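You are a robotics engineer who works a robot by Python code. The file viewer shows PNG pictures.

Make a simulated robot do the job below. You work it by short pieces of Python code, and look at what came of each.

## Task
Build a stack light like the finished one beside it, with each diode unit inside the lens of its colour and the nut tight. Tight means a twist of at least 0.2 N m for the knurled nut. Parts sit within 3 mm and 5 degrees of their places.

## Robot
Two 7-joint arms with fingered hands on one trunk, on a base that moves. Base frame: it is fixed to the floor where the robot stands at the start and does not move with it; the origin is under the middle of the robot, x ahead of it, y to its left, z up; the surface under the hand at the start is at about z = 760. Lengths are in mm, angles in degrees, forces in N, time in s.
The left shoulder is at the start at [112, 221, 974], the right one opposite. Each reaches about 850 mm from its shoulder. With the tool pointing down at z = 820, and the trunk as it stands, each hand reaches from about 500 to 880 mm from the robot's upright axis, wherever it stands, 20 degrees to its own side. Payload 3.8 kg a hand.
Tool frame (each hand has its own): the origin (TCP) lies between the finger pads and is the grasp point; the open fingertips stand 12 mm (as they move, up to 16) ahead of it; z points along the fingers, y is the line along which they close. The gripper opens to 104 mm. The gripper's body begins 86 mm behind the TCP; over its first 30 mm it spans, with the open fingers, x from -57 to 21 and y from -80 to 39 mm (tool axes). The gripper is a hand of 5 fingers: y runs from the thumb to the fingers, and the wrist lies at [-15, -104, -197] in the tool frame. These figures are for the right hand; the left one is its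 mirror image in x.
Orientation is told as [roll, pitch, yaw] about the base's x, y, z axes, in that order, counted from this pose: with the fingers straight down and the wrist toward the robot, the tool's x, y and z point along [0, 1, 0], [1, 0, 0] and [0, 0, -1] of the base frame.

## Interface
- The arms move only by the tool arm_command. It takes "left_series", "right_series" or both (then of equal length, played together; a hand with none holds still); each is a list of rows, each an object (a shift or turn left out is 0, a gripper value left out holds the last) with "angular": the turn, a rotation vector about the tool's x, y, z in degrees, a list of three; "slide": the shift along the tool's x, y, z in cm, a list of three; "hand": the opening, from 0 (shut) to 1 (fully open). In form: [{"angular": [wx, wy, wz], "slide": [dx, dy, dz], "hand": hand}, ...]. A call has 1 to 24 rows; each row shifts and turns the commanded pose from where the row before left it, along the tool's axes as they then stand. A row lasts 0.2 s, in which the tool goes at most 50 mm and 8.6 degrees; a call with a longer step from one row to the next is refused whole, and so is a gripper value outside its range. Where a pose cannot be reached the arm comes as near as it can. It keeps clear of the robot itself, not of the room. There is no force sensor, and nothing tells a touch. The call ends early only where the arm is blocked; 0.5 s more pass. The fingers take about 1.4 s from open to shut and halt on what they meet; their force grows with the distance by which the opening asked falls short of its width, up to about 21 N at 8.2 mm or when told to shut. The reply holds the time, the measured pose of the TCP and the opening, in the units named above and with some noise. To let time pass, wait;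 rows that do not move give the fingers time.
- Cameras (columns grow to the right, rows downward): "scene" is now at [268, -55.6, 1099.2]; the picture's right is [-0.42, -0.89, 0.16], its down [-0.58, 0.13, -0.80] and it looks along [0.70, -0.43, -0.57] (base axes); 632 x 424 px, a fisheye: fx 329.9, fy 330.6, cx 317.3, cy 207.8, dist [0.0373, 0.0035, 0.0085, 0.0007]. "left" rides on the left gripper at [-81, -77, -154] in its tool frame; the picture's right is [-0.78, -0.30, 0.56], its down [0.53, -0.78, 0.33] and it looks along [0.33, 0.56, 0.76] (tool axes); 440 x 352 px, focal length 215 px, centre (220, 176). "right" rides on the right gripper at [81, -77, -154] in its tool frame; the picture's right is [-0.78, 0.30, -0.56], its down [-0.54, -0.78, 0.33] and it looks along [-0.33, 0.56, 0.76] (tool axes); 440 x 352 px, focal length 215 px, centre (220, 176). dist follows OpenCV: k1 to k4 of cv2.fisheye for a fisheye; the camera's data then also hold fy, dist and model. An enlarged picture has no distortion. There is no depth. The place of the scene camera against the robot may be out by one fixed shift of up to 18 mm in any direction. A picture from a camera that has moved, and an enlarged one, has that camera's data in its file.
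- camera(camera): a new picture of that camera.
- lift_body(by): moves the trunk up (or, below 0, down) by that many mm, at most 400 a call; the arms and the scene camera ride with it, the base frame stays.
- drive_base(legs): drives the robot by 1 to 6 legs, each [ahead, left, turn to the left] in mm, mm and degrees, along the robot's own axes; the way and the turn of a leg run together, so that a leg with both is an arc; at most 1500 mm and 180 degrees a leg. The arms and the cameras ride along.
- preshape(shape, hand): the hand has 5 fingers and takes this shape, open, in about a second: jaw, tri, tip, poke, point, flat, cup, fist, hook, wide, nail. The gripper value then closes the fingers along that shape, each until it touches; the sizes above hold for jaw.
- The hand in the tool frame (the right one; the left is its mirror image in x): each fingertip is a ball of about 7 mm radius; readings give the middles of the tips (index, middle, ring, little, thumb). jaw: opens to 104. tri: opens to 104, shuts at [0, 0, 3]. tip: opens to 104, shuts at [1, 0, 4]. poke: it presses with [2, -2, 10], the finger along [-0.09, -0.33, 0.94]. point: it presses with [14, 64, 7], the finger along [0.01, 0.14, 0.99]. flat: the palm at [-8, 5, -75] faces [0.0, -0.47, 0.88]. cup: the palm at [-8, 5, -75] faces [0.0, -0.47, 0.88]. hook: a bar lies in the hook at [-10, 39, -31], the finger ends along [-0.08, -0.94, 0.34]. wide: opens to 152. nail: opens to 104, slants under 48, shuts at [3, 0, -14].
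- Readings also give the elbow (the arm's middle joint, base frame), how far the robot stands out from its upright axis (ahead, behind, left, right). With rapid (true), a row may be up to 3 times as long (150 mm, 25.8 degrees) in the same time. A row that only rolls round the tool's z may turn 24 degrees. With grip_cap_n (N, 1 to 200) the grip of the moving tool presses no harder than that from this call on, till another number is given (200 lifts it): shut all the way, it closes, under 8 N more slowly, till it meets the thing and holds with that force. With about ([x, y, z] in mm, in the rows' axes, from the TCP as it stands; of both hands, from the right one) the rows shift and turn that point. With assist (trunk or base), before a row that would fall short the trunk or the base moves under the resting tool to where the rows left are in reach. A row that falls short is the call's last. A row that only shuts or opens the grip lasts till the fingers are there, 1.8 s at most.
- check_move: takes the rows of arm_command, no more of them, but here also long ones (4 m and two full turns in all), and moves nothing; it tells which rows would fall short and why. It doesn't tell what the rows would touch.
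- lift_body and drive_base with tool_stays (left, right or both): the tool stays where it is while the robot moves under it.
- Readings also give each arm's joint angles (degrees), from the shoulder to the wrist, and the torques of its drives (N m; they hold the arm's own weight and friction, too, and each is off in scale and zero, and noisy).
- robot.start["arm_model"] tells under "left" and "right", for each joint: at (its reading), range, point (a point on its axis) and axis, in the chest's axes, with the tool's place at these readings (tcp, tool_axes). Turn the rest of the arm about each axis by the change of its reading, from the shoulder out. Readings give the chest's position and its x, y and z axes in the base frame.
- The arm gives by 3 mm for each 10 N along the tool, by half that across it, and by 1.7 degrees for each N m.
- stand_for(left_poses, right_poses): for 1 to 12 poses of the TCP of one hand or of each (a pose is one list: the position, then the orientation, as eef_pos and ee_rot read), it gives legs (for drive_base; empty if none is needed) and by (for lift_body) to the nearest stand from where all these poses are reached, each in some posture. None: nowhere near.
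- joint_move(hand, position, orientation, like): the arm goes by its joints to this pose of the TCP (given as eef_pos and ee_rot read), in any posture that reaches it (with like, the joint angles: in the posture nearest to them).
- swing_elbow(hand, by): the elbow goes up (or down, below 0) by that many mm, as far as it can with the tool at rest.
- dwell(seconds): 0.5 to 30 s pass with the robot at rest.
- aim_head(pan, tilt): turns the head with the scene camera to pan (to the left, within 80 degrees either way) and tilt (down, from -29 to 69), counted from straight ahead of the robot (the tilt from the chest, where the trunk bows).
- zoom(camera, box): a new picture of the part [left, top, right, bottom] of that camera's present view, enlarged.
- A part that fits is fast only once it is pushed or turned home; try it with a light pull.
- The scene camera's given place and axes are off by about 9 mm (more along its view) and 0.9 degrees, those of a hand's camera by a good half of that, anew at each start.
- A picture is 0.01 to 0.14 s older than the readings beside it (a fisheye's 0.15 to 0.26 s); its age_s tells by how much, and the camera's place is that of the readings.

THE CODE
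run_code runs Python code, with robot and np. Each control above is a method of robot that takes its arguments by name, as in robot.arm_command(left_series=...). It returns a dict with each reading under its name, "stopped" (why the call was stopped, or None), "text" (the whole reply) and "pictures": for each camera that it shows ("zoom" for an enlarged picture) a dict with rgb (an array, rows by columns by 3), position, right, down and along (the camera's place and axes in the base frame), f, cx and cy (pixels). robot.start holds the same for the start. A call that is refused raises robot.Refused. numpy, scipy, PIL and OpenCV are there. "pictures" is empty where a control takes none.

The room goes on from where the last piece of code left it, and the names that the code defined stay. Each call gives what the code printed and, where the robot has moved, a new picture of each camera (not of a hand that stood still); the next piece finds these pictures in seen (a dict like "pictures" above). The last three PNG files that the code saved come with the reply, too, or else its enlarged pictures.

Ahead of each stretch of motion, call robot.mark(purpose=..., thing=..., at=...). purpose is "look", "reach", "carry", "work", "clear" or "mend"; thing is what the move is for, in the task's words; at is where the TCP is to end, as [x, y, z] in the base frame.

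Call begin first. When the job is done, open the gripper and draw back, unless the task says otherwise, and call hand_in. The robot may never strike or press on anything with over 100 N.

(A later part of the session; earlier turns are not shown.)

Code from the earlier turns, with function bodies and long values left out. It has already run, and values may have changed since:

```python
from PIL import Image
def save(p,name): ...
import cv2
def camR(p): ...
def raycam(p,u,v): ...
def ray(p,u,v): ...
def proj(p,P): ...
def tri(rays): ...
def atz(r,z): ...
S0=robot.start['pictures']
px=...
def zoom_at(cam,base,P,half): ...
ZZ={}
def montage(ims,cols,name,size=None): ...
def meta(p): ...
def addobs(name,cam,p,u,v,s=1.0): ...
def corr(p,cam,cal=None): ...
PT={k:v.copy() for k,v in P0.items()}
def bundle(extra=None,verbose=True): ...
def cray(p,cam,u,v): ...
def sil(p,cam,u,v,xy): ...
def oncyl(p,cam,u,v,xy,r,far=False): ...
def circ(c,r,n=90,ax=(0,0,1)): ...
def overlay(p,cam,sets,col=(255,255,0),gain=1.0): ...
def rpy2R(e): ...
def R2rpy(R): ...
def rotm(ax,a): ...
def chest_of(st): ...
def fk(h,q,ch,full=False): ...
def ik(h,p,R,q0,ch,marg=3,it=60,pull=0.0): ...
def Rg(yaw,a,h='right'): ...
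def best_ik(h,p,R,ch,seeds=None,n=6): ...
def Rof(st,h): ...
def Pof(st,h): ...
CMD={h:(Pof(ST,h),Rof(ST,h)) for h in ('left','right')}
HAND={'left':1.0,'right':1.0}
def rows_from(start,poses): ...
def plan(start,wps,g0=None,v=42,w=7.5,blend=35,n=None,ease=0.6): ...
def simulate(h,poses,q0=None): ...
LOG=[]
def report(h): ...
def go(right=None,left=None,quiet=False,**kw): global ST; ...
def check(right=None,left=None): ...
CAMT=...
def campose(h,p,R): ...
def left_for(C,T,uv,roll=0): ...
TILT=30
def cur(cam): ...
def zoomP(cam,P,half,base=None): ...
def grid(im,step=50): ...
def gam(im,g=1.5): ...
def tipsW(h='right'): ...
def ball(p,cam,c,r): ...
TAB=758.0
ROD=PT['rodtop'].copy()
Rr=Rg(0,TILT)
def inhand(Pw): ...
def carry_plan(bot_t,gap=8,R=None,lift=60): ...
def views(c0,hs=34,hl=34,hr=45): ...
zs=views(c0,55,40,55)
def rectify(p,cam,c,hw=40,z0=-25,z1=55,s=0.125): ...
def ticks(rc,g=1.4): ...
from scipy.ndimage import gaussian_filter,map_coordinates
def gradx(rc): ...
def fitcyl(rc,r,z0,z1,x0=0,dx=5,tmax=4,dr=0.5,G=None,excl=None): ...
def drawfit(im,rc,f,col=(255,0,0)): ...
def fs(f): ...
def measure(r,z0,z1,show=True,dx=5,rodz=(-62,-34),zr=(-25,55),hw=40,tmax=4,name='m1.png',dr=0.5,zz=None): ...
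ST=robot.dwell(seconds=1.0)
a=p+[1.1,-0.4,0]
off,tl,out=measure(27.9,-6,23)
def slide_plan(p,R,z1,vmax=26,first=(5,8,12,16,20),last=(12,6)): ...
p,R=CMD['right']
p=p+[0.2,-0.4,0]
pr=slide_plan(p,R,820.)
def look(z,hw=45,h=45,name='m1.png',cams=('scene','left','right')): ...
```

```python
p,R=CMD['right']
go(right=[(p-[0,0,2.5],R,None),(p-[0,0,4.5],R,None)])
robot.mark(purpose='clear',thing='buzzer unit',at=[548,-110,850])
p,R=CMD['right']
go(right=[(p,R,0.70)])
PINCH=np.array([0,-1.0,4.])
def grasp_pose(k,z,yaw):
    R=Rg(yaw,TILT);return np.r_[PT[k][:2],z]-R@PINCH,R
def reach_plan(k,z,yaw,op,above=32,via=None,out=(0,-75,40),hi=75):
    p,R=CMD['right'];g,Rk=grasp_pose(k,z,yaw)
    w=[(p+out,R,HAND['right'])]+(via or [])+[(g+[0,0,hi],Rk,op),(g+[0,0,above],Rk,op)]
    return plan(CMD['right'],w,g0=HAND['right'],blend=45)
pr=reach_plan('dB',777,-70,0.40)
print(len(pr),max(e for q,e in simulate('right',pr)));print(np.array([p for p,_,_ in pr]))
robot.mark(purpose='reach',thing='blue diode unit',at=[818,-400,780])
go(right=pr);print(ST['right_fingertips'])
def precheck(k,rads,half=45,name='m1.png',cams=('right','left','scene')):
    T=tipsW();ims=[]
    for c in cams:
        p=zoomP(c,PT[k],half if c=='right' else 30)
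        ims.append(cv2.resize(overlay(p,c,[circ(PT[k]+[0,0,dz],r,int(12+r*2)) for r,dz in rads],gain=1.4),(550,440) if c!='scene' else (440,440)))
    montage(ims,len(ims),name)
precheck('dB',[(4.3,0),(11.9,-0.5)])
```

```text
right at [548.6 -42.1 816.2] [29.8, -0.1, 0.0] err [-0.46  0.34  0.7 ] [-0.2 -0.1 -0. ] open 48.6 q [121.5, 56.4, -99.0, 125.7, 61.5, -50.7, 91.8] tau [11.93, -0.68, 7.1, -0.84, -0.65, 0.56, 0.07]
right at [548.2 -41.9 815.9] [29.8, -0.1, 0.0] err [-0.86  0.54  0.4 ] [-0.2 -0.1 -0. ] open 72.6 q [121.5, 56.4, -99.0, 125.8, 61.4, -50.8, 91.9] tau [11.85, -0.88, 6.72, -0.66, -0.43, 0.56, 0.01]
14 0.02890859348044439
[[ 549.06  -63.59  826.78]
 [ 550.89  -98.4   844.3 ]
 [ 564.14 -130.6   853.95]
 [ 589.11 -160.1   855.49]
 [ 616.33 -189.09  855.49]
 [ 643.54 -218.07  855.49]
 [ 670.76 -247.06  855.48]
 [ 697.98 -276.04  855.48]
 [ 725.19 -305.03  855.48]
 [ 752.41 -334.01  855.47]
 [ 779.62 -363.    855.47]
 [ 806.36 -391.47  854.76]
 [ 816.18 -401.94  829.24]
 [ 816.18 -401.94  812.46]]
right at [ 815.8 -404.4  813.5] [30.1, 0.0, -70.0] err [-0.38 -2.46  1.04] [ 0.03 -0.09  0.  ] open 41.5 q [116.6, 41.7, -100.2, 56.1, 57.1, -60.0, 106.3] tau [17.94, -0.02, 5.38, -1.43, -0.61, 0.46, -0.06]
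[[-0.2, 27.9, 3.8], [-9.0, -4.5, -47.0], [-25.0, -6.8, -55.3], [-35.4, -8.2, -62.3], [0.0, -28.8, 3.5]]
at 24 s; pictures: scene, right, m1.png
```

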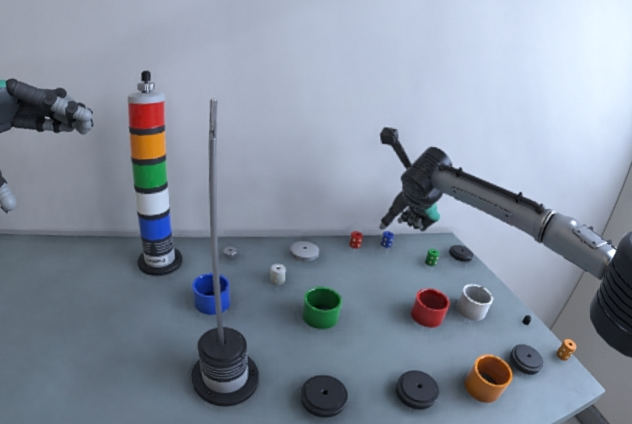

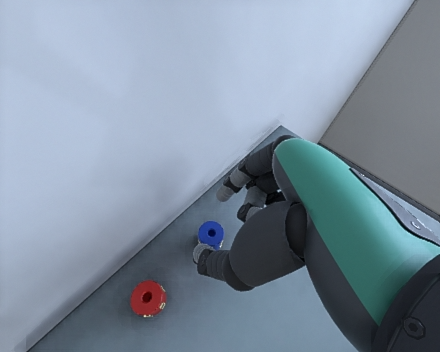

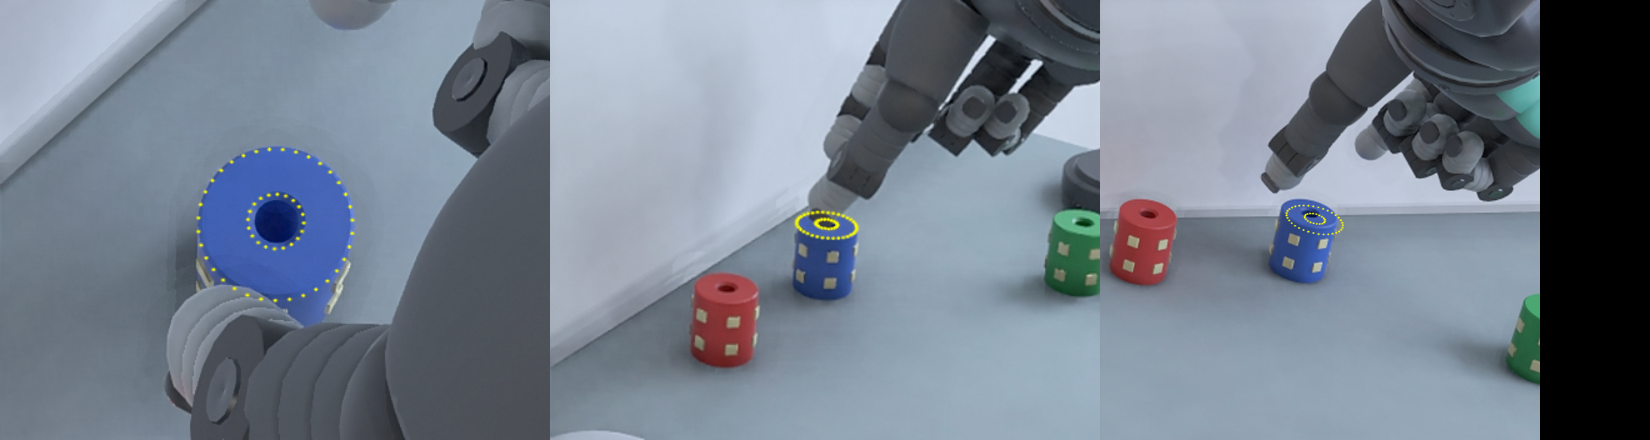

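```python
CT=np.array([80.7,-76.6,-154.3])
def toolcam():
    p=cur('right');R=camR(p)@CAMT['right'][1].T;return p['position']-R@CT,R
def err_now():
    e1=toolcam()[0]-CMD['right'][0];e2=Pof(ST,'right')-CMD['right'][0];print('err cam',e1,'err reading',e2);return e1,e2
e1,e2=err_now()
def descend(k,z,yaw,op=None,corrn=None):
    g,R=grasp_pose(k,z,yaw)
    if corrn is not None: g=g-corrn
    pr=plan(CMD['right'],[(g,R,op)],g0=HAND['right'],v=16)
    go(right=pr+[pr[-1]]);err_now()
descend('dB',777,-70,0.36,np.r_[(0.7*e1)[:2],0.5])
def grip(cap=10):
    p,R=CMD['right'];go(right=[(p,R,0.0)],grip_cap_n=cap);print(ST['right_fingertips'])
grip(8)
precheck('dB',[(4.3,0),(11.9,-0.5)])
```

```text
err cam [ 0.02 -2.29  1.71] err reading [-0.38 -2.46  1.04]
right at [ 816.1 -399.3  780.2] [30.0, -0.1, -70.0] err [-0.07  1.04  0.24] [-0.09 -0.03 -0.  ] open 39.6 q [113.1, 41.2, -100.2, 55.8, 54.9, -57.6, 109.1] tau [17.95, -0.47, 5.62, -1.22, -0.68, 0.4, 0.06]
err cam [-0.1   0.63 -0.68] err reading [-0.07  1.04  0.24]
right at [ 816.1 -399.5  780.6] [30.2, -0.2, -69.9] err [-0.07  0.84  0.64] [-0.12 -0.26  0.1 ] open 20.9 q [113.2, 41.2, -100.2, 55.8, 54.8, -57.6, 109.1] tau [17.68, -0.63, 5.46, -1.03, -0.62, 0.36, 0.01]
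[[0.9, 15.0, 3.4], [-7.8, -4.5, -52.3], [-24.5, -6.6, -61.2], [-35.4, -8.0, -66.6], [0.5, -18.3, 3.2]]
at 27 s; pictures: scene, right, m1.png
```

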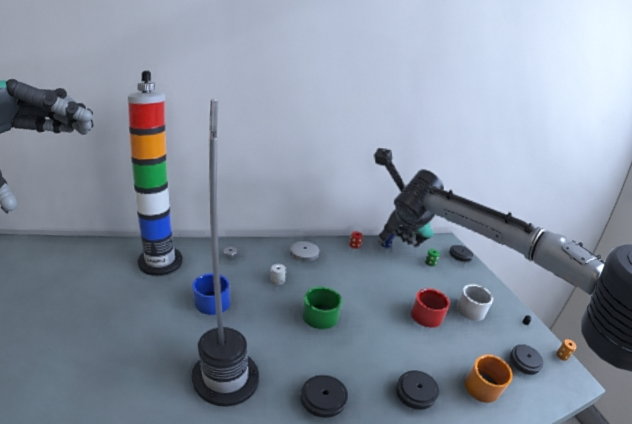

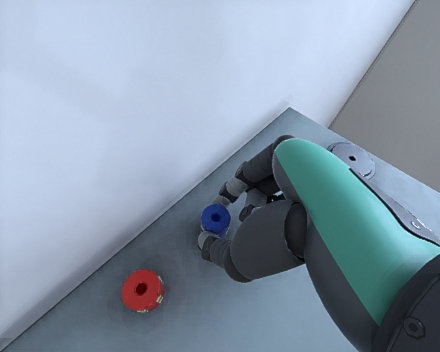

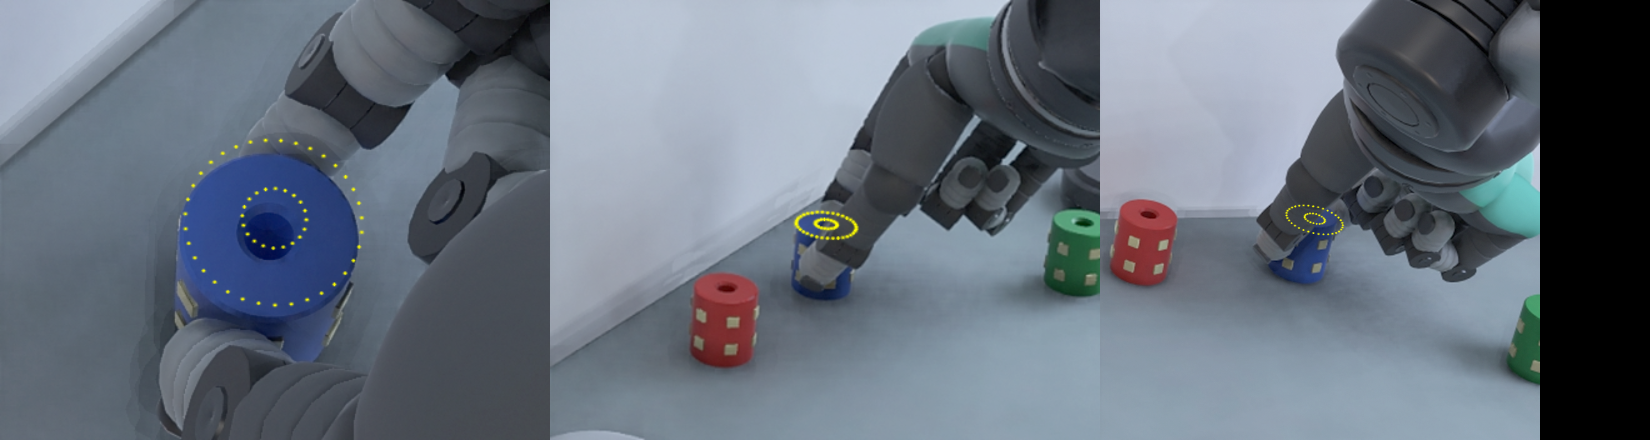

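```python
def topfit(p,cam,c,rads,dx=5,show=None):
    """centre of concentric level circles [(r,dz)] near c, in picture p"""
    q=corr(p,cam);im=np.log(np.asarray(p['rgb']).astype(float)+20)
    gx=gaussian_filter(im,(1.2,1.2,0),order=(0,1,0));gy=gaussian_filter(im,(1.2,1.2,0),order=(1,0,0))
    def score(cc):
        s=0
        for r,dz in rads:
            uv=proj(q,circ(cc+[0,0,dz],r,72));t=np.roll(uv,-1,0)-np.roll(uv,1,0);t/=np.linalg.norm(t,axis=1)[:,None]
            v=0
            for k in range(3):
                a=map_coordinates(gx[...,k],[uv[:,1],uv[:,0]],order=1)*t[:,1]-map_coordinates(gy[...,k],[uv[:,1],uv[:,0]],order=1)*t[:,0];v=v+a*a
            s+=np.minimum(v**0.25,0.25).mean()
        return s
    c=np.array(c,float)
    for st,w in ((0.3,dx),(0.06,0.3)):
        g=np.arange(-w,w+1e-6,st);c=max((c+[a,b,0] for a in g for b in g),key=score)
    return c
def toolof(p):
    R=camR(p)@CAMT['right'][1].T;return p['position']-R@CT,R
pb=zs[2][1];tp,tR=toolof(pb)
cb=topfit(pb,'right',tp+[0,2,10.5],[(4.2,0),(22.6,0)]);offb=cb-tp;print('buzzer in hand',offb)
AX=np.array([549.06,-42.44])+offb[:2];print('rod in commanded coords',AX)
def inhand_fit(k,rads,half=45):
    p=zoomP('right',PT[k],half);tp,tR=toolof(p)
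    c=topfit(p,'right',PT[k],rads)
    Image.fromarray(overlay(p,'right',[circ(c+[0,0,dz],r,int(12+2*r)) for r,dz in rads],gain=1.4)).save('m0.png')
    print('moved',c-PT[k]);return tR.T@(c-tp)
top_t=inhand_fit('dB',[(4.3,0),(11.8,-0.4)]);print(top_t,Rr@top_t)
def carry(top_t,H,gap=6,lift=60,via=None,R=None):
    R=Rr if R is None else R
    p0,R0_=CMD['right'];end=np.r_[AX,ROD[2]+gap+H]-R@top_t
    d=(p0-end)[:2];L=np.linalg.norm(d);d/=L
    mid=end+np.r_[d*min(75,L*0.8),16]
    pr=plan(CMD['right'],[(p0+[0,0,lift],R0_)]+(via or [])+[(mid,R),(end+[0,0,14],R),(end,R)],blend=40)
    pr+=[pr[-1]]*3
    e=max(e for q,e in simulate('right',pr));print(len(pr),'rows, ik',e);assert e<2
    go(right=pr)
robot.mark(purpose='carry',thing='blue diode unit',at=[548,-42,848])
carry(top_t,27.8)
off,tl,out=measure(11.9,8,31,hw=25,zr=(-10,40))
```

```text
buzzer in hand [-1.16  2.64 10.5 ]
rod in commanded coords [547.9 -39.8]
moved [-0.5  2.2  0. ]
[ 4.46 -1.24 -4.47] [-1.24  1.62  6.1 ]
19 rows, ik 0.03276585047638799
right at [ 548.6  -43.8 1110.1] [29.8, 0.3, 0.1] err [-0.54 -2.38  0.91] [-0.2  0.3  0.1] open 20.8 q [144.4, 43.2, -78.9, 97.8, 99.3, -77.7, 72.1] tau [11.59, -2.01, 5.65, -3.26, -0.32, 0.79, -0.04]
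scene rod x -1.42 t 0.0 R 2.90 | part x -0.42 t 0.0 R 11.86
left rod x -0.10 t 0.0 R 3.00 | part x -0.30 t -0.6 R 11.91
offset at mid height [ 0.26 -1.  ] lean of top (deg) toward x,y [ 0.6 -0. ]
at 31 s; pictures: scene, right, m0.png, m1.png
```

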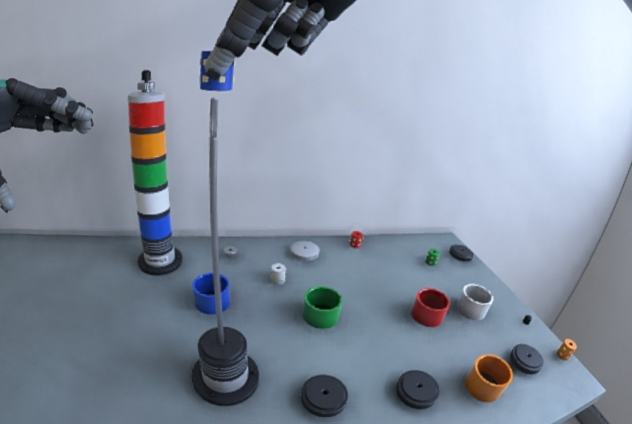

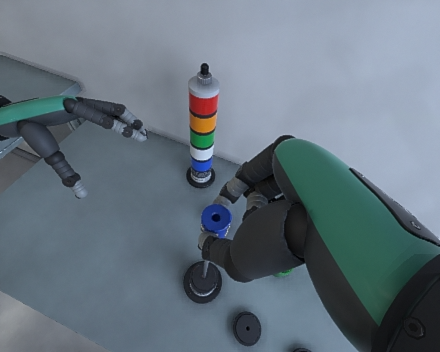

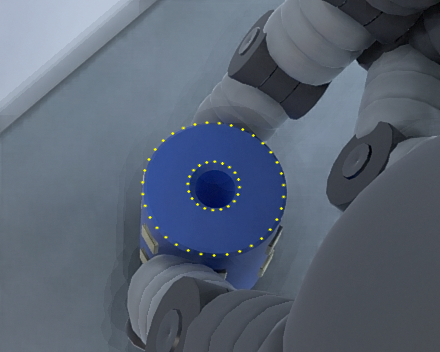

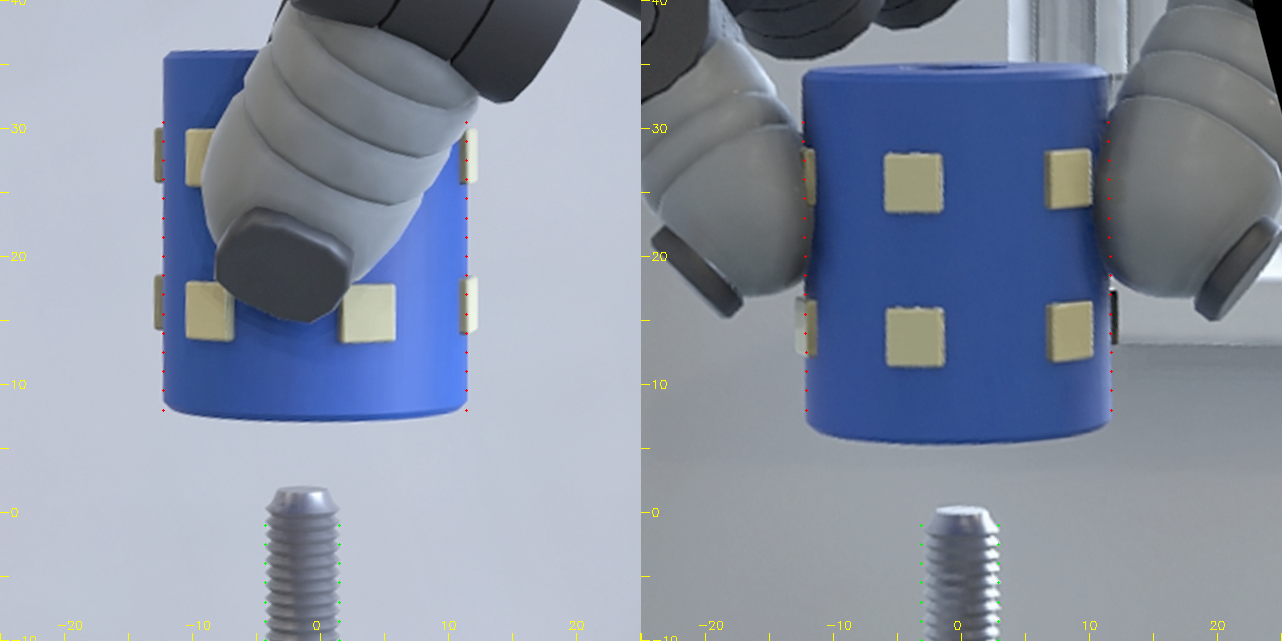

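```python
def thread(off,gap,depth=10,k=0.7,dR=None):
    p,R=CMD['right'];a=p-np.r_[k*np.asarray(off),0]
    zs_=[gap*0.35,gap*0.65,gap-0.5,gap+1.5,gap+3.5]
    while zs_[-1]<gap+depth-1: zs_.append(min(zs_[-1]+3.5,gap+depth))
    go(right=[(a-[0,0,z],R,None) for z in zs_])
below=CMD['right'][0][2]-(ROD[2]+6.5)
thread(off,6.5)
off,tl,out=measure(11.9,-8,15,hw=25,zr=(-25,25))
```

```text
right at [ 549.4  -40.  1093.9] [29.8, 0.3, 0.1] err [0.45 0.72 1.21] [-0.2  0.3  0.1] open 20.8 q [142.9, 44.5, -79.2, 100.6, 98.0, -76.3, 73.2] tau [12.0, -2.13, 6.02, -3.39, -0.4, 0.77, 0.01]
scene rod x -1.42 t 0.0 R 2.90 | part x -0.72 t 1.4 R 11.91
left rod x -0.22 t 0.0 R 3.00 | part x 0.06 t 3.4 R 11.81
offset at mid height [-0.24 -0.7 ] lean of top (deg) toward x,y [-3.32 -1.37]
at 33 s; pictures: scene, right, m1.png
```

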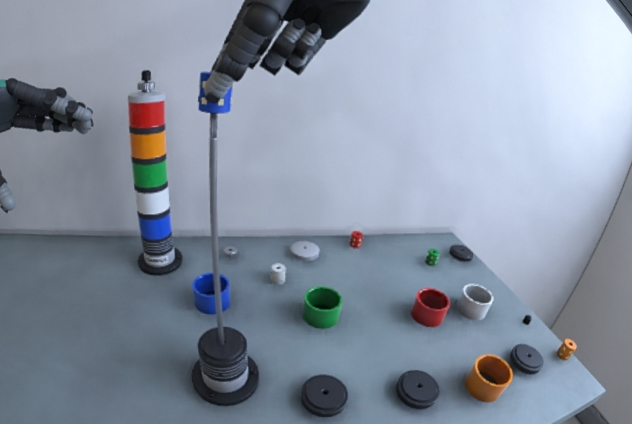

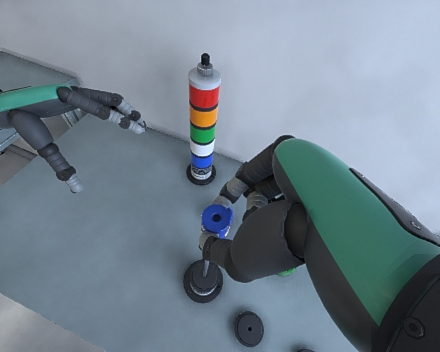

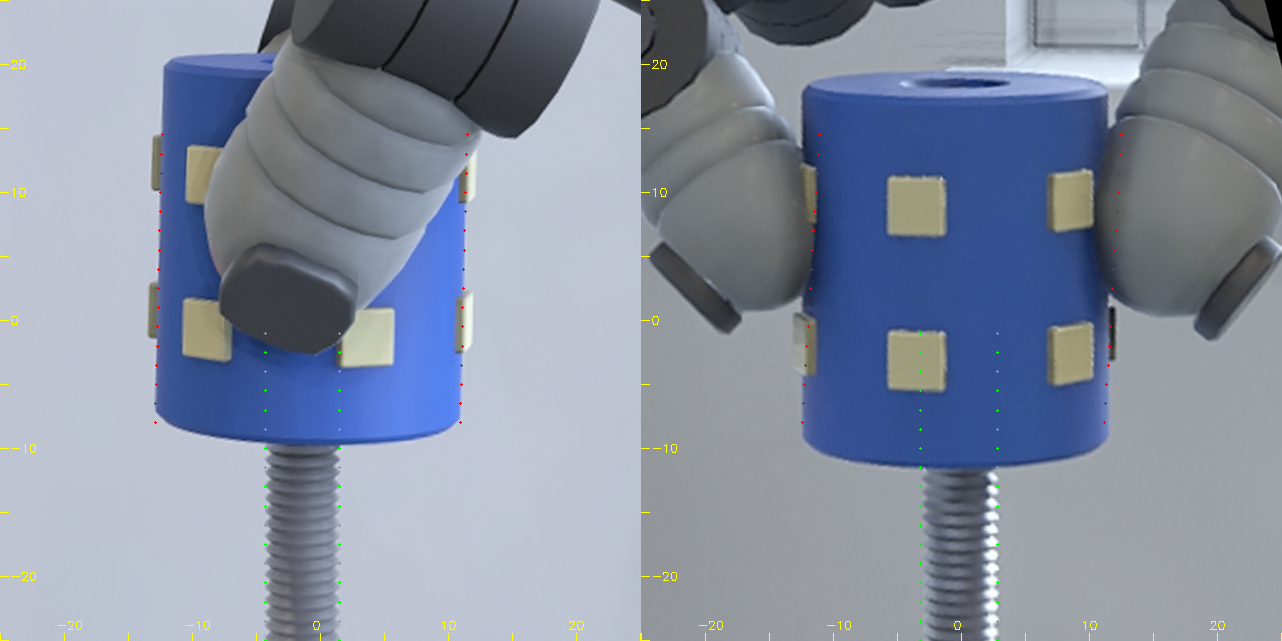

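```python
def slide(z1,d=(0,0)):
    p,R=CMD['right'];pr=slide_plan(p+np.r_[d,0],R,z1,last=(12,6,3));go(right=pr+[pr[-1]])
slide(825.8+below,(0,0.7))
look(845,hw=35,h=35)
for k in ['lB','lG','lR','lW','lO']:
    cs=[]
    for c in ('scene','right','left'):
        if (k,c) in ZZ:
            p=ZZ[k,c];u,v=px[k][('scene','right','left').index(c)]
            c0=atz(cray(S0[c],c,u,v),794.3)
            cs.append(topfit(p,c,c0,[(27.8,0),(24.3,0)],dx=6));print(k,c,cs[-1])
    PT[k]=np.mean(cs,0)
montage([overlay(ZZ['lB',c],c,[circ(PT['lB'],27.8),circ(PT['lB'],24.3),circ(PT['lB']-[0,0,36.3],27.8)],gain=1.3) for c in ('scene','right','left')],3,'m2.png')
```

```text
right at [549.2 -41.1 848. ] [29.8, 0.4, 0.2] err [ 0.25 -1.08  1.  ] [-0.2  0.4  0.2] open 20.3 q [120.5, 55.9, -94.0, 124.6, 66.2, -54.0, 88.6] tau [11.86, -0.79, 7.24, -0.89, -0.47, 0.7, 0.02]
lB scene [689.47 -32.06 794.3 ]
lB right [689.9 -32.2 794.3]
lB left [690.22 -31.54 794.3 ]
lG scene [ 637.25 -192.69  794.3 ]
lG right [ 637.72 -192.93  794.3 ]
lG left [ 637.52 -192.44  794.3 ]
lR scene [ 598.85 -366.19  794.3 ]
lR right [ 598.84 -366.96  794.3 ]
lW scene [ 588.97 -459.29  794.3 ]
lW right [ 588.04 -459.47  794.3 ]
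lO scene [ 445.43 -369.55  794.3 ]
lO right [ 445.28 -369.93  794.3 ]
at 36 s; pictures: scene, right, m1.png, m2.png
```

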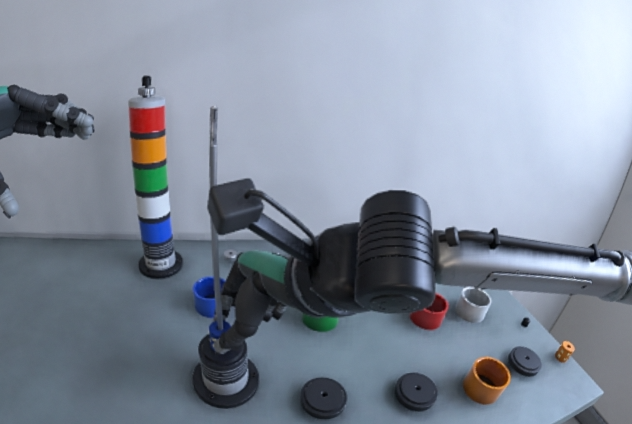

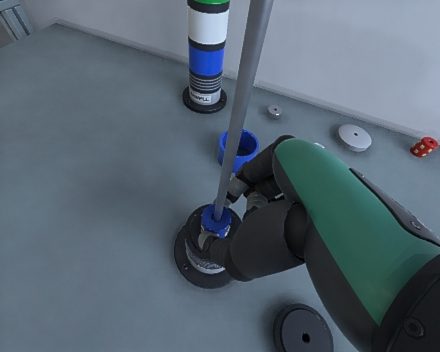

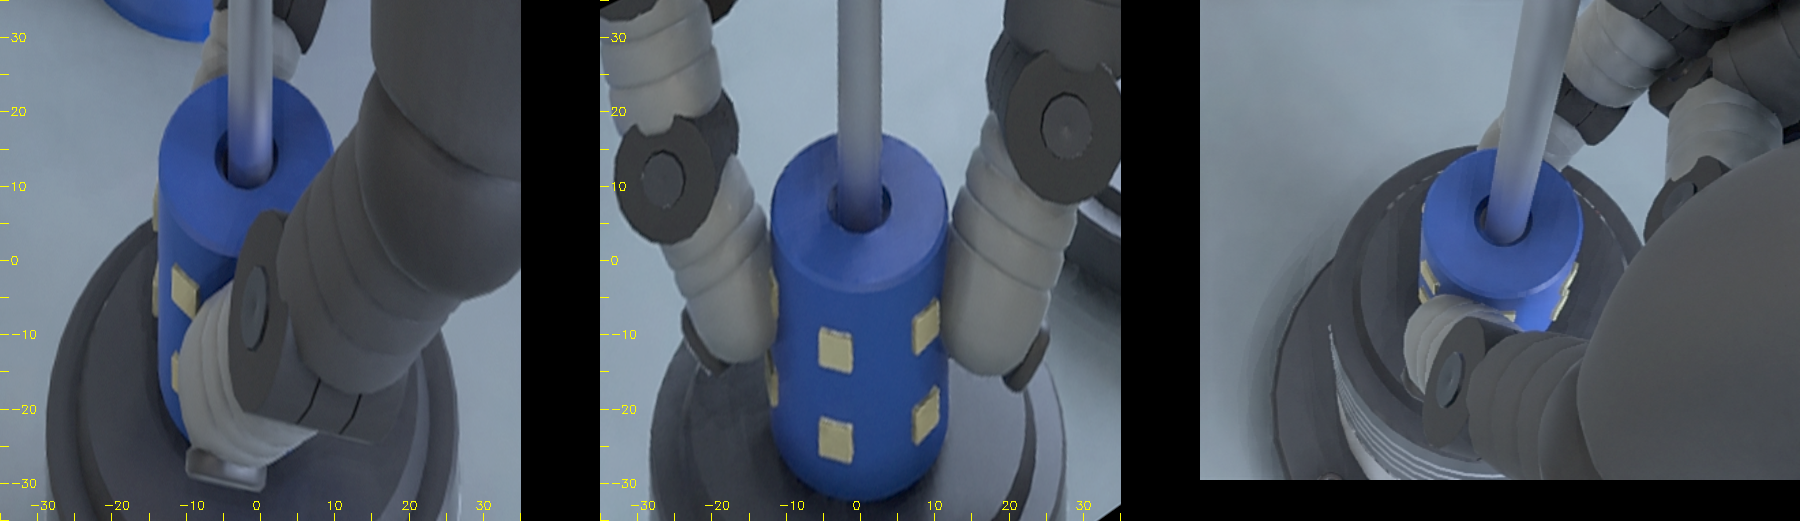

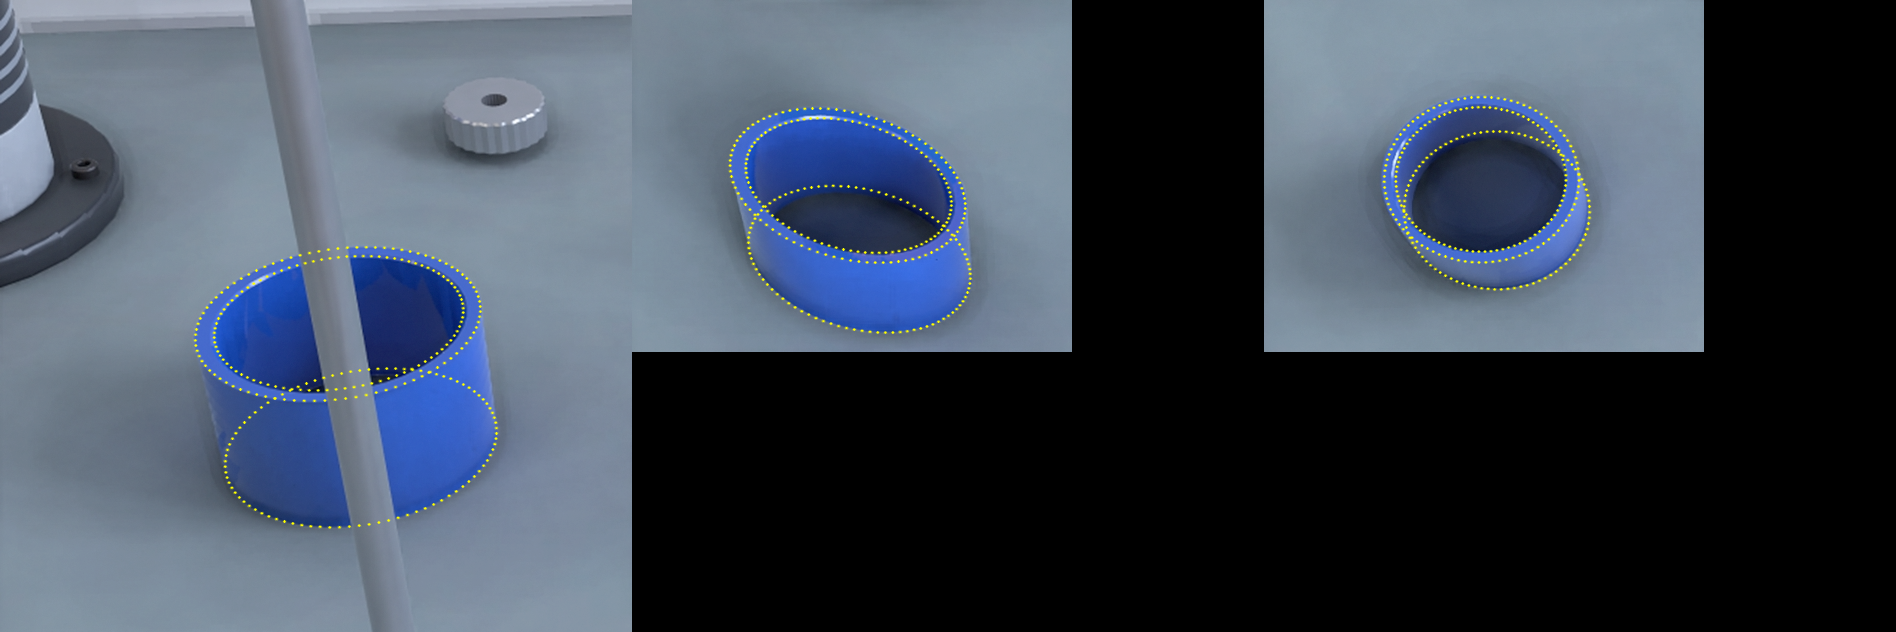

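```python
ONTABLE={k:(28,795) for k in ['lB','lG','lR','lW','lO']}
ONTABLE.update({k:(13,786) for k in ['dW','dR','dG','dO']});ONTABLE.update({k:(28,774) for k in ['discA','discB','discC','discD','cap']});ONTABLE.update(nut=(13,772),tip=(7,773))
PT['stop']=tri([cray(ZZ['stop','scene'],'scene',303,129),cray(ZZ['stop','left'],'left',212,164)])[0]
PT['tip']=tri([cray(ZZ['tip','scene'],'scene',305,301),cray(S0['right'],'right',187.5,250)])[0];print(PT['stop'],PT['tip'])
W1=atz(cray(ZZ['nut','right'],'right',196,0),758);W2=atz(cray(ZZ['dB','right'],'right',440,330),758)
wn=np.cross(W2-W1,[0,0,1.]);wn/=np.linalg.norm(wn);wn*=-np.sign(wn[0]);print(W1,W2,wn)
STACK=[(41,766),(28,826),(13,854)]
def spheres(o):
    y=o*104/2+8
    return {'idx':[(0,y,4,8),(2,y+4,-18,10),(6,max(y+6,35),-40,11),(10,max(y,45),-60,12),(12,35,-90,14)],
     'thumb':[(0,-y,3,9),(0,-y-4,-18,12),(2,-max(y,35),-50,14),(3,-42,-80,22)],
     'curl':[(-9,0,-34,9),(-9,25,-30,10),(-26,0,-42,9),(-26,25,-36,10),(-42,0,-50,9),(-44,22,-45,10)],
     'palm':[(-15,0,-105,38),(-15,-35,-115,38),(-15,-70,-153,42),(-15,-104,-197,55)],'cam':[(84,-82,-162,32),(45,-75,-155,15)]}
def clearance(poses,skip=(),top=6,q0=None):
    qs=simulate('right',poses,q0);res={};o=HAND['right'];prev=CMD['right']
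    obs=[('rod',ROD,3,ROD[2]),('sample',PT['stop'],28,1092)]+[('stack',ROD,r,z) for r,z in STACK]+[(k,PT[k],*v) for k,v in ONTABLE.items() if k not in skip]
    for i,((p,R,g),(q,e)) in enumerate(zip(poses,qs)):
        o=g if g is not None else o
        pts=fk('right',q,chest_of(ST),True)[2]
        for f in (0.33,0.66,1.0):
            pp=prev[0]*(1-f)+p*f
            L=[(n,pp+R@s[:3],s[3]) for n,ss in spheres(o).items() for s in np.array(ss,float)]+[('arm',pts[5]*(1-t)+pts[3]*t,45) for t in np.linspace(0,1,8)]
            for n,c,r in L:
                ds=[(k,np.hypot(max(0,np.linalg.norm(c[:2]-P[:2])-rr),max(0,c[2]-zt))-r) for k,P,rr,zt in obs]+[('wall',(c-W1)@wn-r),('table',c[2]-TAB-r)]
                for k,d in ds:
                    if d<res.get((k,n),(1e9,))[0]: res[k,n]=(d,i)
        prev=(p,R)
    print(len(poses),'rows, ik %.1f;'%max(e for q,e in qs),'; '.join('%s-%s %.0f@%d'%(k[0],k[1],v[0],v[1]) for k,v in sorted(res.items(),key=lambda t:t[1][0])[:top]))
def release(op):
    p,R=CMD['right'];go(right=[(p,R,op)],quiet=True)
HAND['right']=0.40
pr=reach_plan('lB',783,25,0.72,above=0,out=(0,-85,15),via=[(np.array([660,-120,860.]),Rg(20,TILT),0.72)],hi=55)
clearance(pr,top=10);print(np.array([p for p,_,_ in pr]))
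HAND['right']=0.0
```

```text
[ 805.31   61.85 1087.81] [ 520.57 -542.69  776.93]
[890.76 -11.08 758.  ] [ 843.39 -533.87  758.  ] [-1.    0.09  0.  ]
10 rows, ik 0.0; lB-curl 5@9; stack-thumb 6@0; lB-thumb 7@9; stack-idx 10@0; lB-idx 10@9; rod-thumb 16@0; table-thumb 17@9; table-idx 17@9; stack-curl 18@0; rod-curl 19@0
[[ 548.95  -62.78  851.02]
 [ 550.91  -98.68  857.33]
 [ 567.61 -119.27  860.8 ]
 [ 600.85 -122.67  861.06]
 [ 636.97 -118.18  859.81]
 [ 663.06 -100.28  855.82]
 [ 678.78  -68.52  848.99]
 [ 689.35  -39.52  835.76]
 [ 691.61  -33.32  802.64]
 [ 691.61  -33.32  786.46]]
at 36 s; pictures: none, as the robot has not moved
```

```python
def reach(k,z,yaw,op,out=(0,-85,15),via=None,hi=65,run=True,slow=(14,6,1,0),above=26):
    pr=reach_plan(k,z,yaw,op,above=above,out=out,via=via,hi=hi)
    g,R=grasp_pose(k,z,yaw)
    pr+=[(g+[0,0,d],R,op) for d in slow]
    clearance(pr)
    if run: go(right=pr);err_now()
    return pr
robot.mark(purpose='clear',thing='blue diode unit',at=[549,-125,860])
release(0.40)
robot.mark(purpose='reach',thing='blue lens',at=[691,-33,786])
pr=reach('lB',783,25,0.72,via=[(np.array([660,-120,860.]),Rg(20,TILT),0.72)])
precheck('lB',[(27.8,0),(24.3,0)],half=60,cams=('right','scene'))
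```

```text
13 rows, ik 0.0; lB-curl 5@12; stack-thumb 6@0; lB-thumb 7@10; stack-idx 10@0; lB-idx 10@10; rod-thumb 16@0
right at [691.5 -33.  784.2] [29.8, 0.0, 25.0] err [-0.11  0.32 -2.26] [-0.18 -0.08 -0.  ] open 75.0 q [109.2, 34.6, -90.8, 73.6, 108.9, -44.8, 15.5] tau [17.19, -0.3, 7.21, 0.35, 0.23, 0.86, 0.01]
err cam [ 0.34 -1.77 -0.39] err reading [-0.11  0.32 -2.26]
at 41 s; pictures: scene, right, m1.png
```

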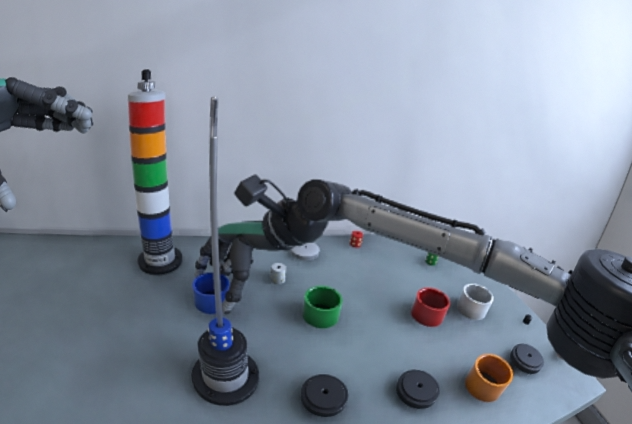

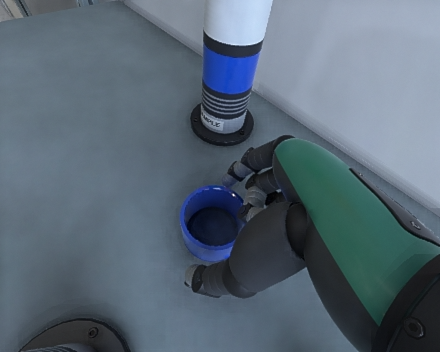

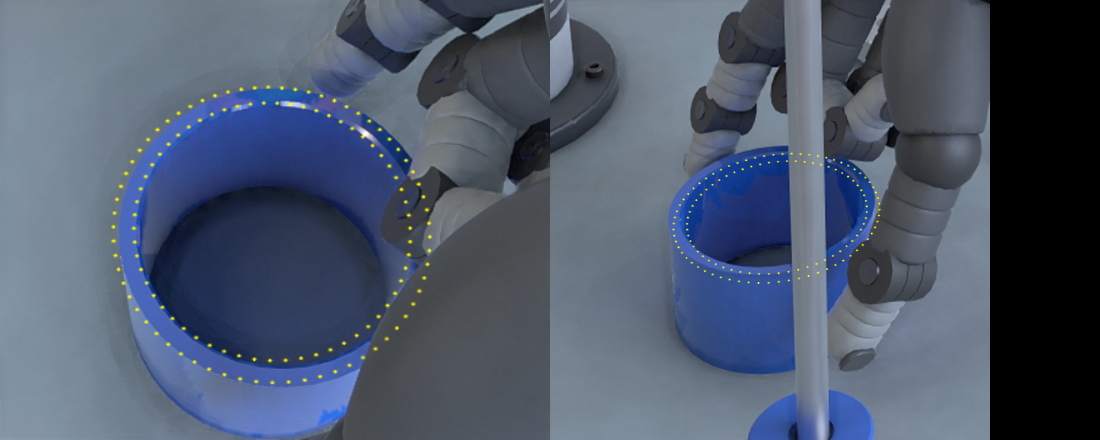

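```python
grip(10)
LENS=[(27.7,0),(24.3,0)]
top_t=inhand_fit('lB',LENS,half=60);print(top_t,Rr@top_t)
def carry(top_t,H,gap=6,lift=60,via=None,R=None,md=85,hold=3,run=True,skip=()):
    R=Rr if R is None else R
    p0,R0_=CMD['right'];end=np.r_[AX,ROD[2]+gap+H]-R@top_t
    last=via[-1][0] if via else p0
    d=(last-end)[:2];L=np.linalg.norm(d);d/=L
    mid=end+np.r_[d*min(md,L*0.9),18]
    pr=plan(CMD['right'],[(p0+[0,0,lift],R0_)]+(via or [])+[(mid,R),(end+[0,0,14],R),(end,R)],blend=40)
    pr+=[pr[-1]]*hold
    clearance(pr,skip=skip)
    # held part against the rod
    m=1e9
    for (a,Ra,_),(b,Rb_,_) in zip(pr[:-1],pr[1:]):
        for f in np.linspace(0,1,5):
            c=(a+Ra@top_t)*(1-f)+(b+Rb_@top_t)*f-[0,0,H]
            m=min(m,np.hypot(max(0,np.linalg.norm(c[:2]-AX)-31),max(0,c[2]-ROD[2])))
    print('part-rod',round(m,1))
    assert max(e for q,e in simulate('right',pr))<2 and m>min(gap,6)-0.6
    if run: go(right=pr)
    return pr
del ONTABLE['lB']
robot.mark(purpose='carry',thing='blue lens',at=[549,-42,850])
pr=carry(top_t,36.3,gap=8,md=105,hold=2)
off,tl,out=measure(27.8,11,42)
```

```text
right at [691.4 -33.  784.3] [29.8, 0.0, 25.0] err [-0.21  0.32 -2.16] [-0.18 -0.08 -0.  ] open 49.4 q [109.3, 34.6, -90.8, 73.6, 108.9, -44.8, 15.5] tau [17.65, -0.08, 7.3, 0.3, 0.26, 0.83, -0.01]
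[[0.4, 30.3, 4.0], [-8.4, -2.7, -52.4], [-24.0, -7.3, -60.2], [-36.6, -8.0, -65.0], [-0.5, -34.1, 3.1]]
moved [-0.44 -1.58  0.  ]
[ 6.15 -1.55 -5.85] [-1.55  2.4   8.15]
15 rows, ik 0.0; table-thumb 25@0; rod-thumb 25@12; table-idx 25@0; rod-idx 25@12; rod-cam 32@3; table-curl 43@0
part-rod 8.0
right at [ 549.   -42.9 1118.3] [30.0, 0.1, 0.3] err [-0.45 -0.7   0.66] [-0.   0.1  0.3] open 49.4 q [149.5, 43.2, -84.8, 96.8, 103.0, -74.8, 71.1] tau [11.68, -2.13, 5.95, -3.71, -0.31, 0.79, -0.03]
scene rod x -1.42 t 0.0 R 2.90 | part x -2.46 t 0.6 R 27.52
left rod x -0.22 t 0.0 R 3.00 | part x -0.06 t -0.4 R 27.87
offset at mid height [-0.22  1.04] lean of top (deg) toward x,y [ 0.44 -0.6 ]
at 46 s; pictures: scene, right, m0.png, m1.png
```

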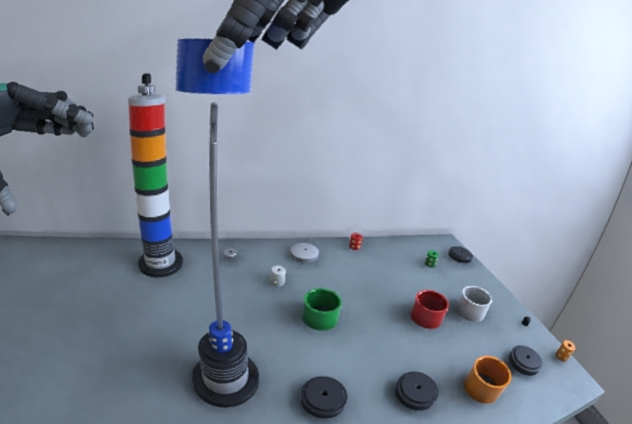

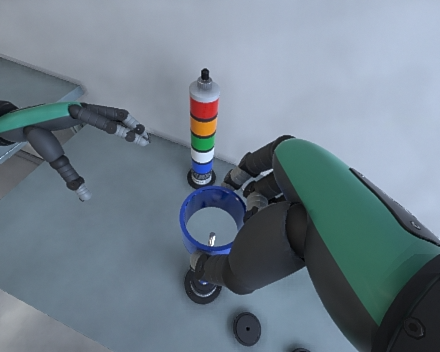

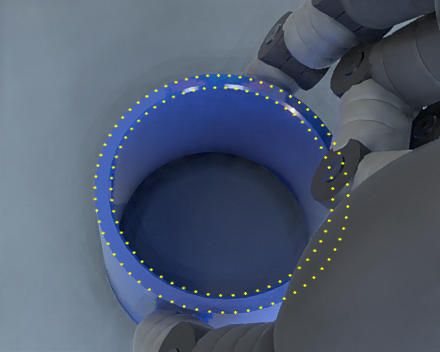

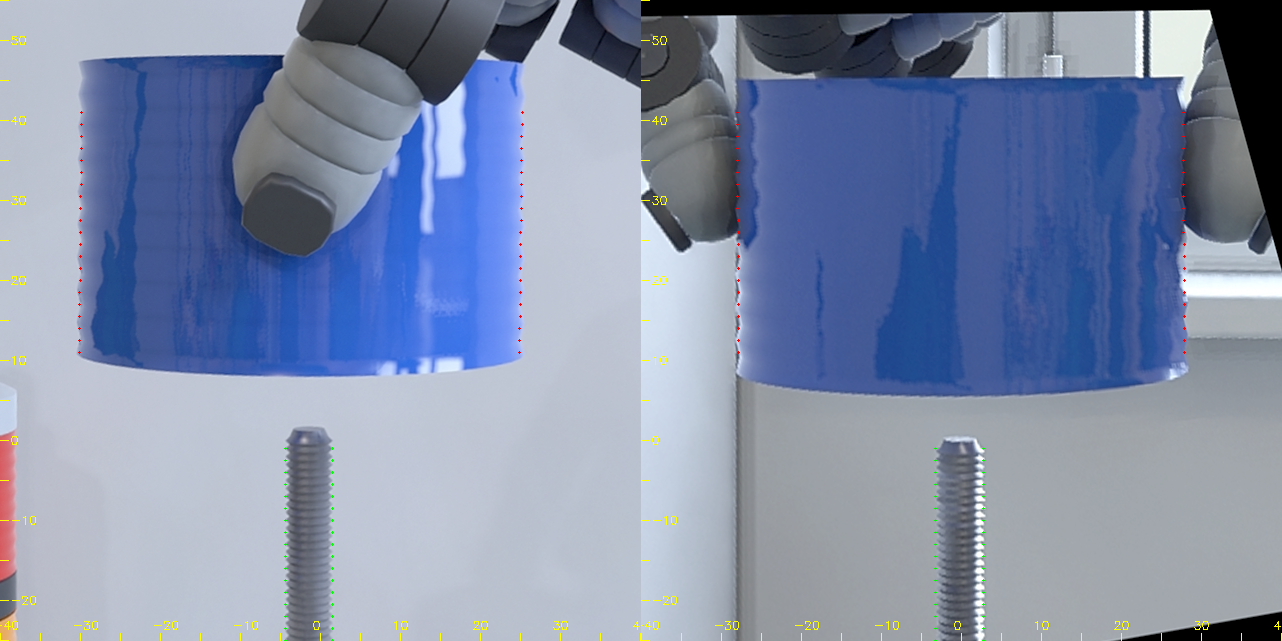

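```python
below=CMD['right'][0][2]-(ROD[2]+9.0)
SEAT=822.5
slide(SEAT+6+below,-0.8*off)
def measure_low(zb,r=27.8,h=(3,34),ref=(-30,-4),refr=27.8,name='m1.png',hw=40):
    ims=[];E=[];dd=[];tt=[]
    for c in ('scene','left'):
        b=cur(c);P=np.r_[ROD[:2],zb];D=np.linalg.norm(P-b['position'])
        p=zoomP(c,P+[0,0,5],max(30,1.1*hw*b['f']/D*(1.0 if c=='scene' else 1.4)),b)
        rc=rectify(p,c,P,hw=hw,z0=-40,z1=45,s=hw/280)
        fr=fitcyl(rc,refr,*ref,dx=4,tmax=0);fp=fitcyl(rc,r,*h,x0=fr['x'],dx=4,tmax=2)
        im=ticks(rc);drawfit(im,rc,fp);drawfit(im,rc,fr,(0,255,0));ims.append(im);print(c,'ref',fs(fr),'| part',fs(fp))
        E.append(rc['e'][:2]);dd.append(fp['x']-fr['x'])
    montage(ims,2,name);o=np.linalg.solve(E,dd);print('offset',o);return o
off=measure_low(SEAT+6,ref=(-36,-8))
```

```text
right at [549.3 -43.5 855. ] [30.0, 0.1, -0.2] err [-0.33 -0.46 -0.65] [ 0.   0.1 -0.2] open 49.1 q [130.5, 56.0, -101.5, 124.8, 69.9, -51.3, 89.9] tau [11.45, -1.74, 6.77, -1.83, -0.47, 0.64, 0.02]
scene ref x -0.94 t 0.0 R 28.08 | part x 2.20 t 2.0 R 27.88
left ref x -0.58 t 0.0 R 28.02 | part x -1.10 t -0.6 R 27.92
offset [ 0.72 -3.15]
at 50 s; pictures: scene, right, m1.png
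```

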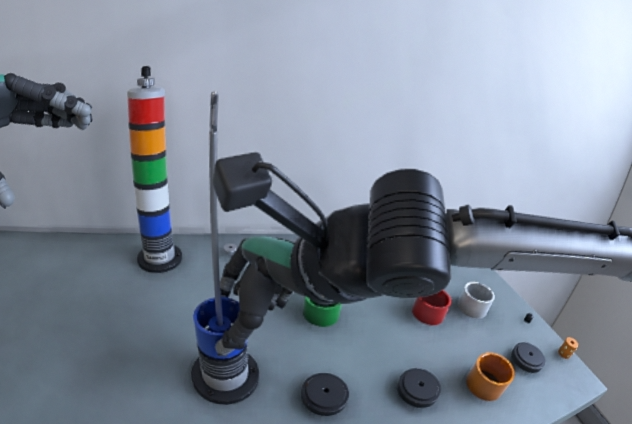

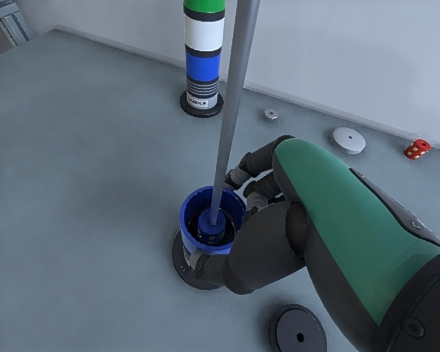

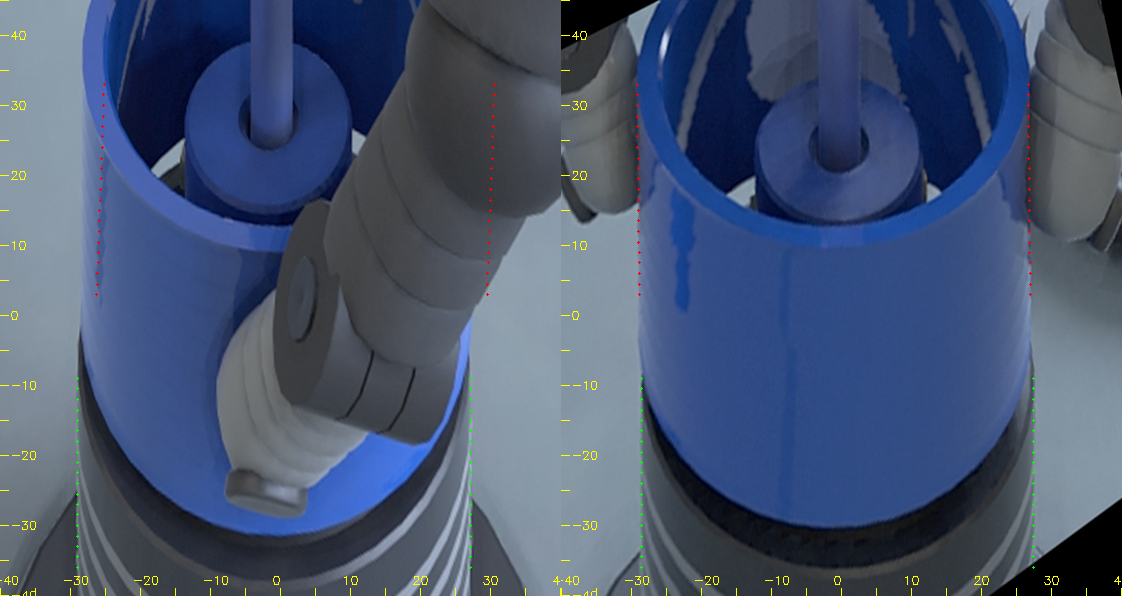

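```python
def seat(d,xy=(0,0)):
    p,R=CMD['right'];n=max(2,int(np.ceil(d/2.5)))
    go(right=[(p+np.r_[xy,-d*(i+1)/n],R,None) for i in range(n)])
seat(6.3,(-0.3,0.3))
look(835,hw=40,h=45,name='m2.png',cams=('scene','left'))
robot.mark(purpose='clear',thing='blue lens',at=[549,-128,865])
release(0.70)
STACK=[(41,766),(28,859)]
robot.mark(purpose='reach',thing='separator disc',at=[497,-154,773])
pr=reach('discA',770,20,0.72,out=(-5,-75,12),hi=50)
DISC=[(4.2,0),(22.6,0)]
precheck('discA',DISC,half=60,cams=('right','left','scene'))
```

```text
right at [548.2 -42.9 850. ] [30.0, 0.0, -0.2] err [-1.13 -0.16  0.65] [ 0.  -0.  -0.2] open 49.1 q [129.8, 56.0, -101.7, 125.1, 68.6, -51.0, 90.5] tau [10.84, -1.0, 5.94, -1.58, -0.45, 0.51, -0.04]
11 rows, ik 0.0; table-thumb 4@10; table-idx 4@10; stack-thumb 7@0; discA-thumb 7@9; stack-curl 8@0; stack-idx 10@0
right at [ 497.1 -155.2  773.4] [29.8, -0.3, 19.7] err [-0.69 -1.34 -0.06] [-0.09 -0.35 -0.3 ] open 74.6 q [117.6, 81.1, -104.0, 126.2, 95.5, -37.7, 30.8] tau [8.21, -1.41, 6.43, 0.24, 0.1, 0.95, 0.01]
err cam [-1.26 -1.58  0.39] err reading [-0.69 -1.34 -0.06]
at 55 s; pictures: scene, right, m2.png, m1.png
```

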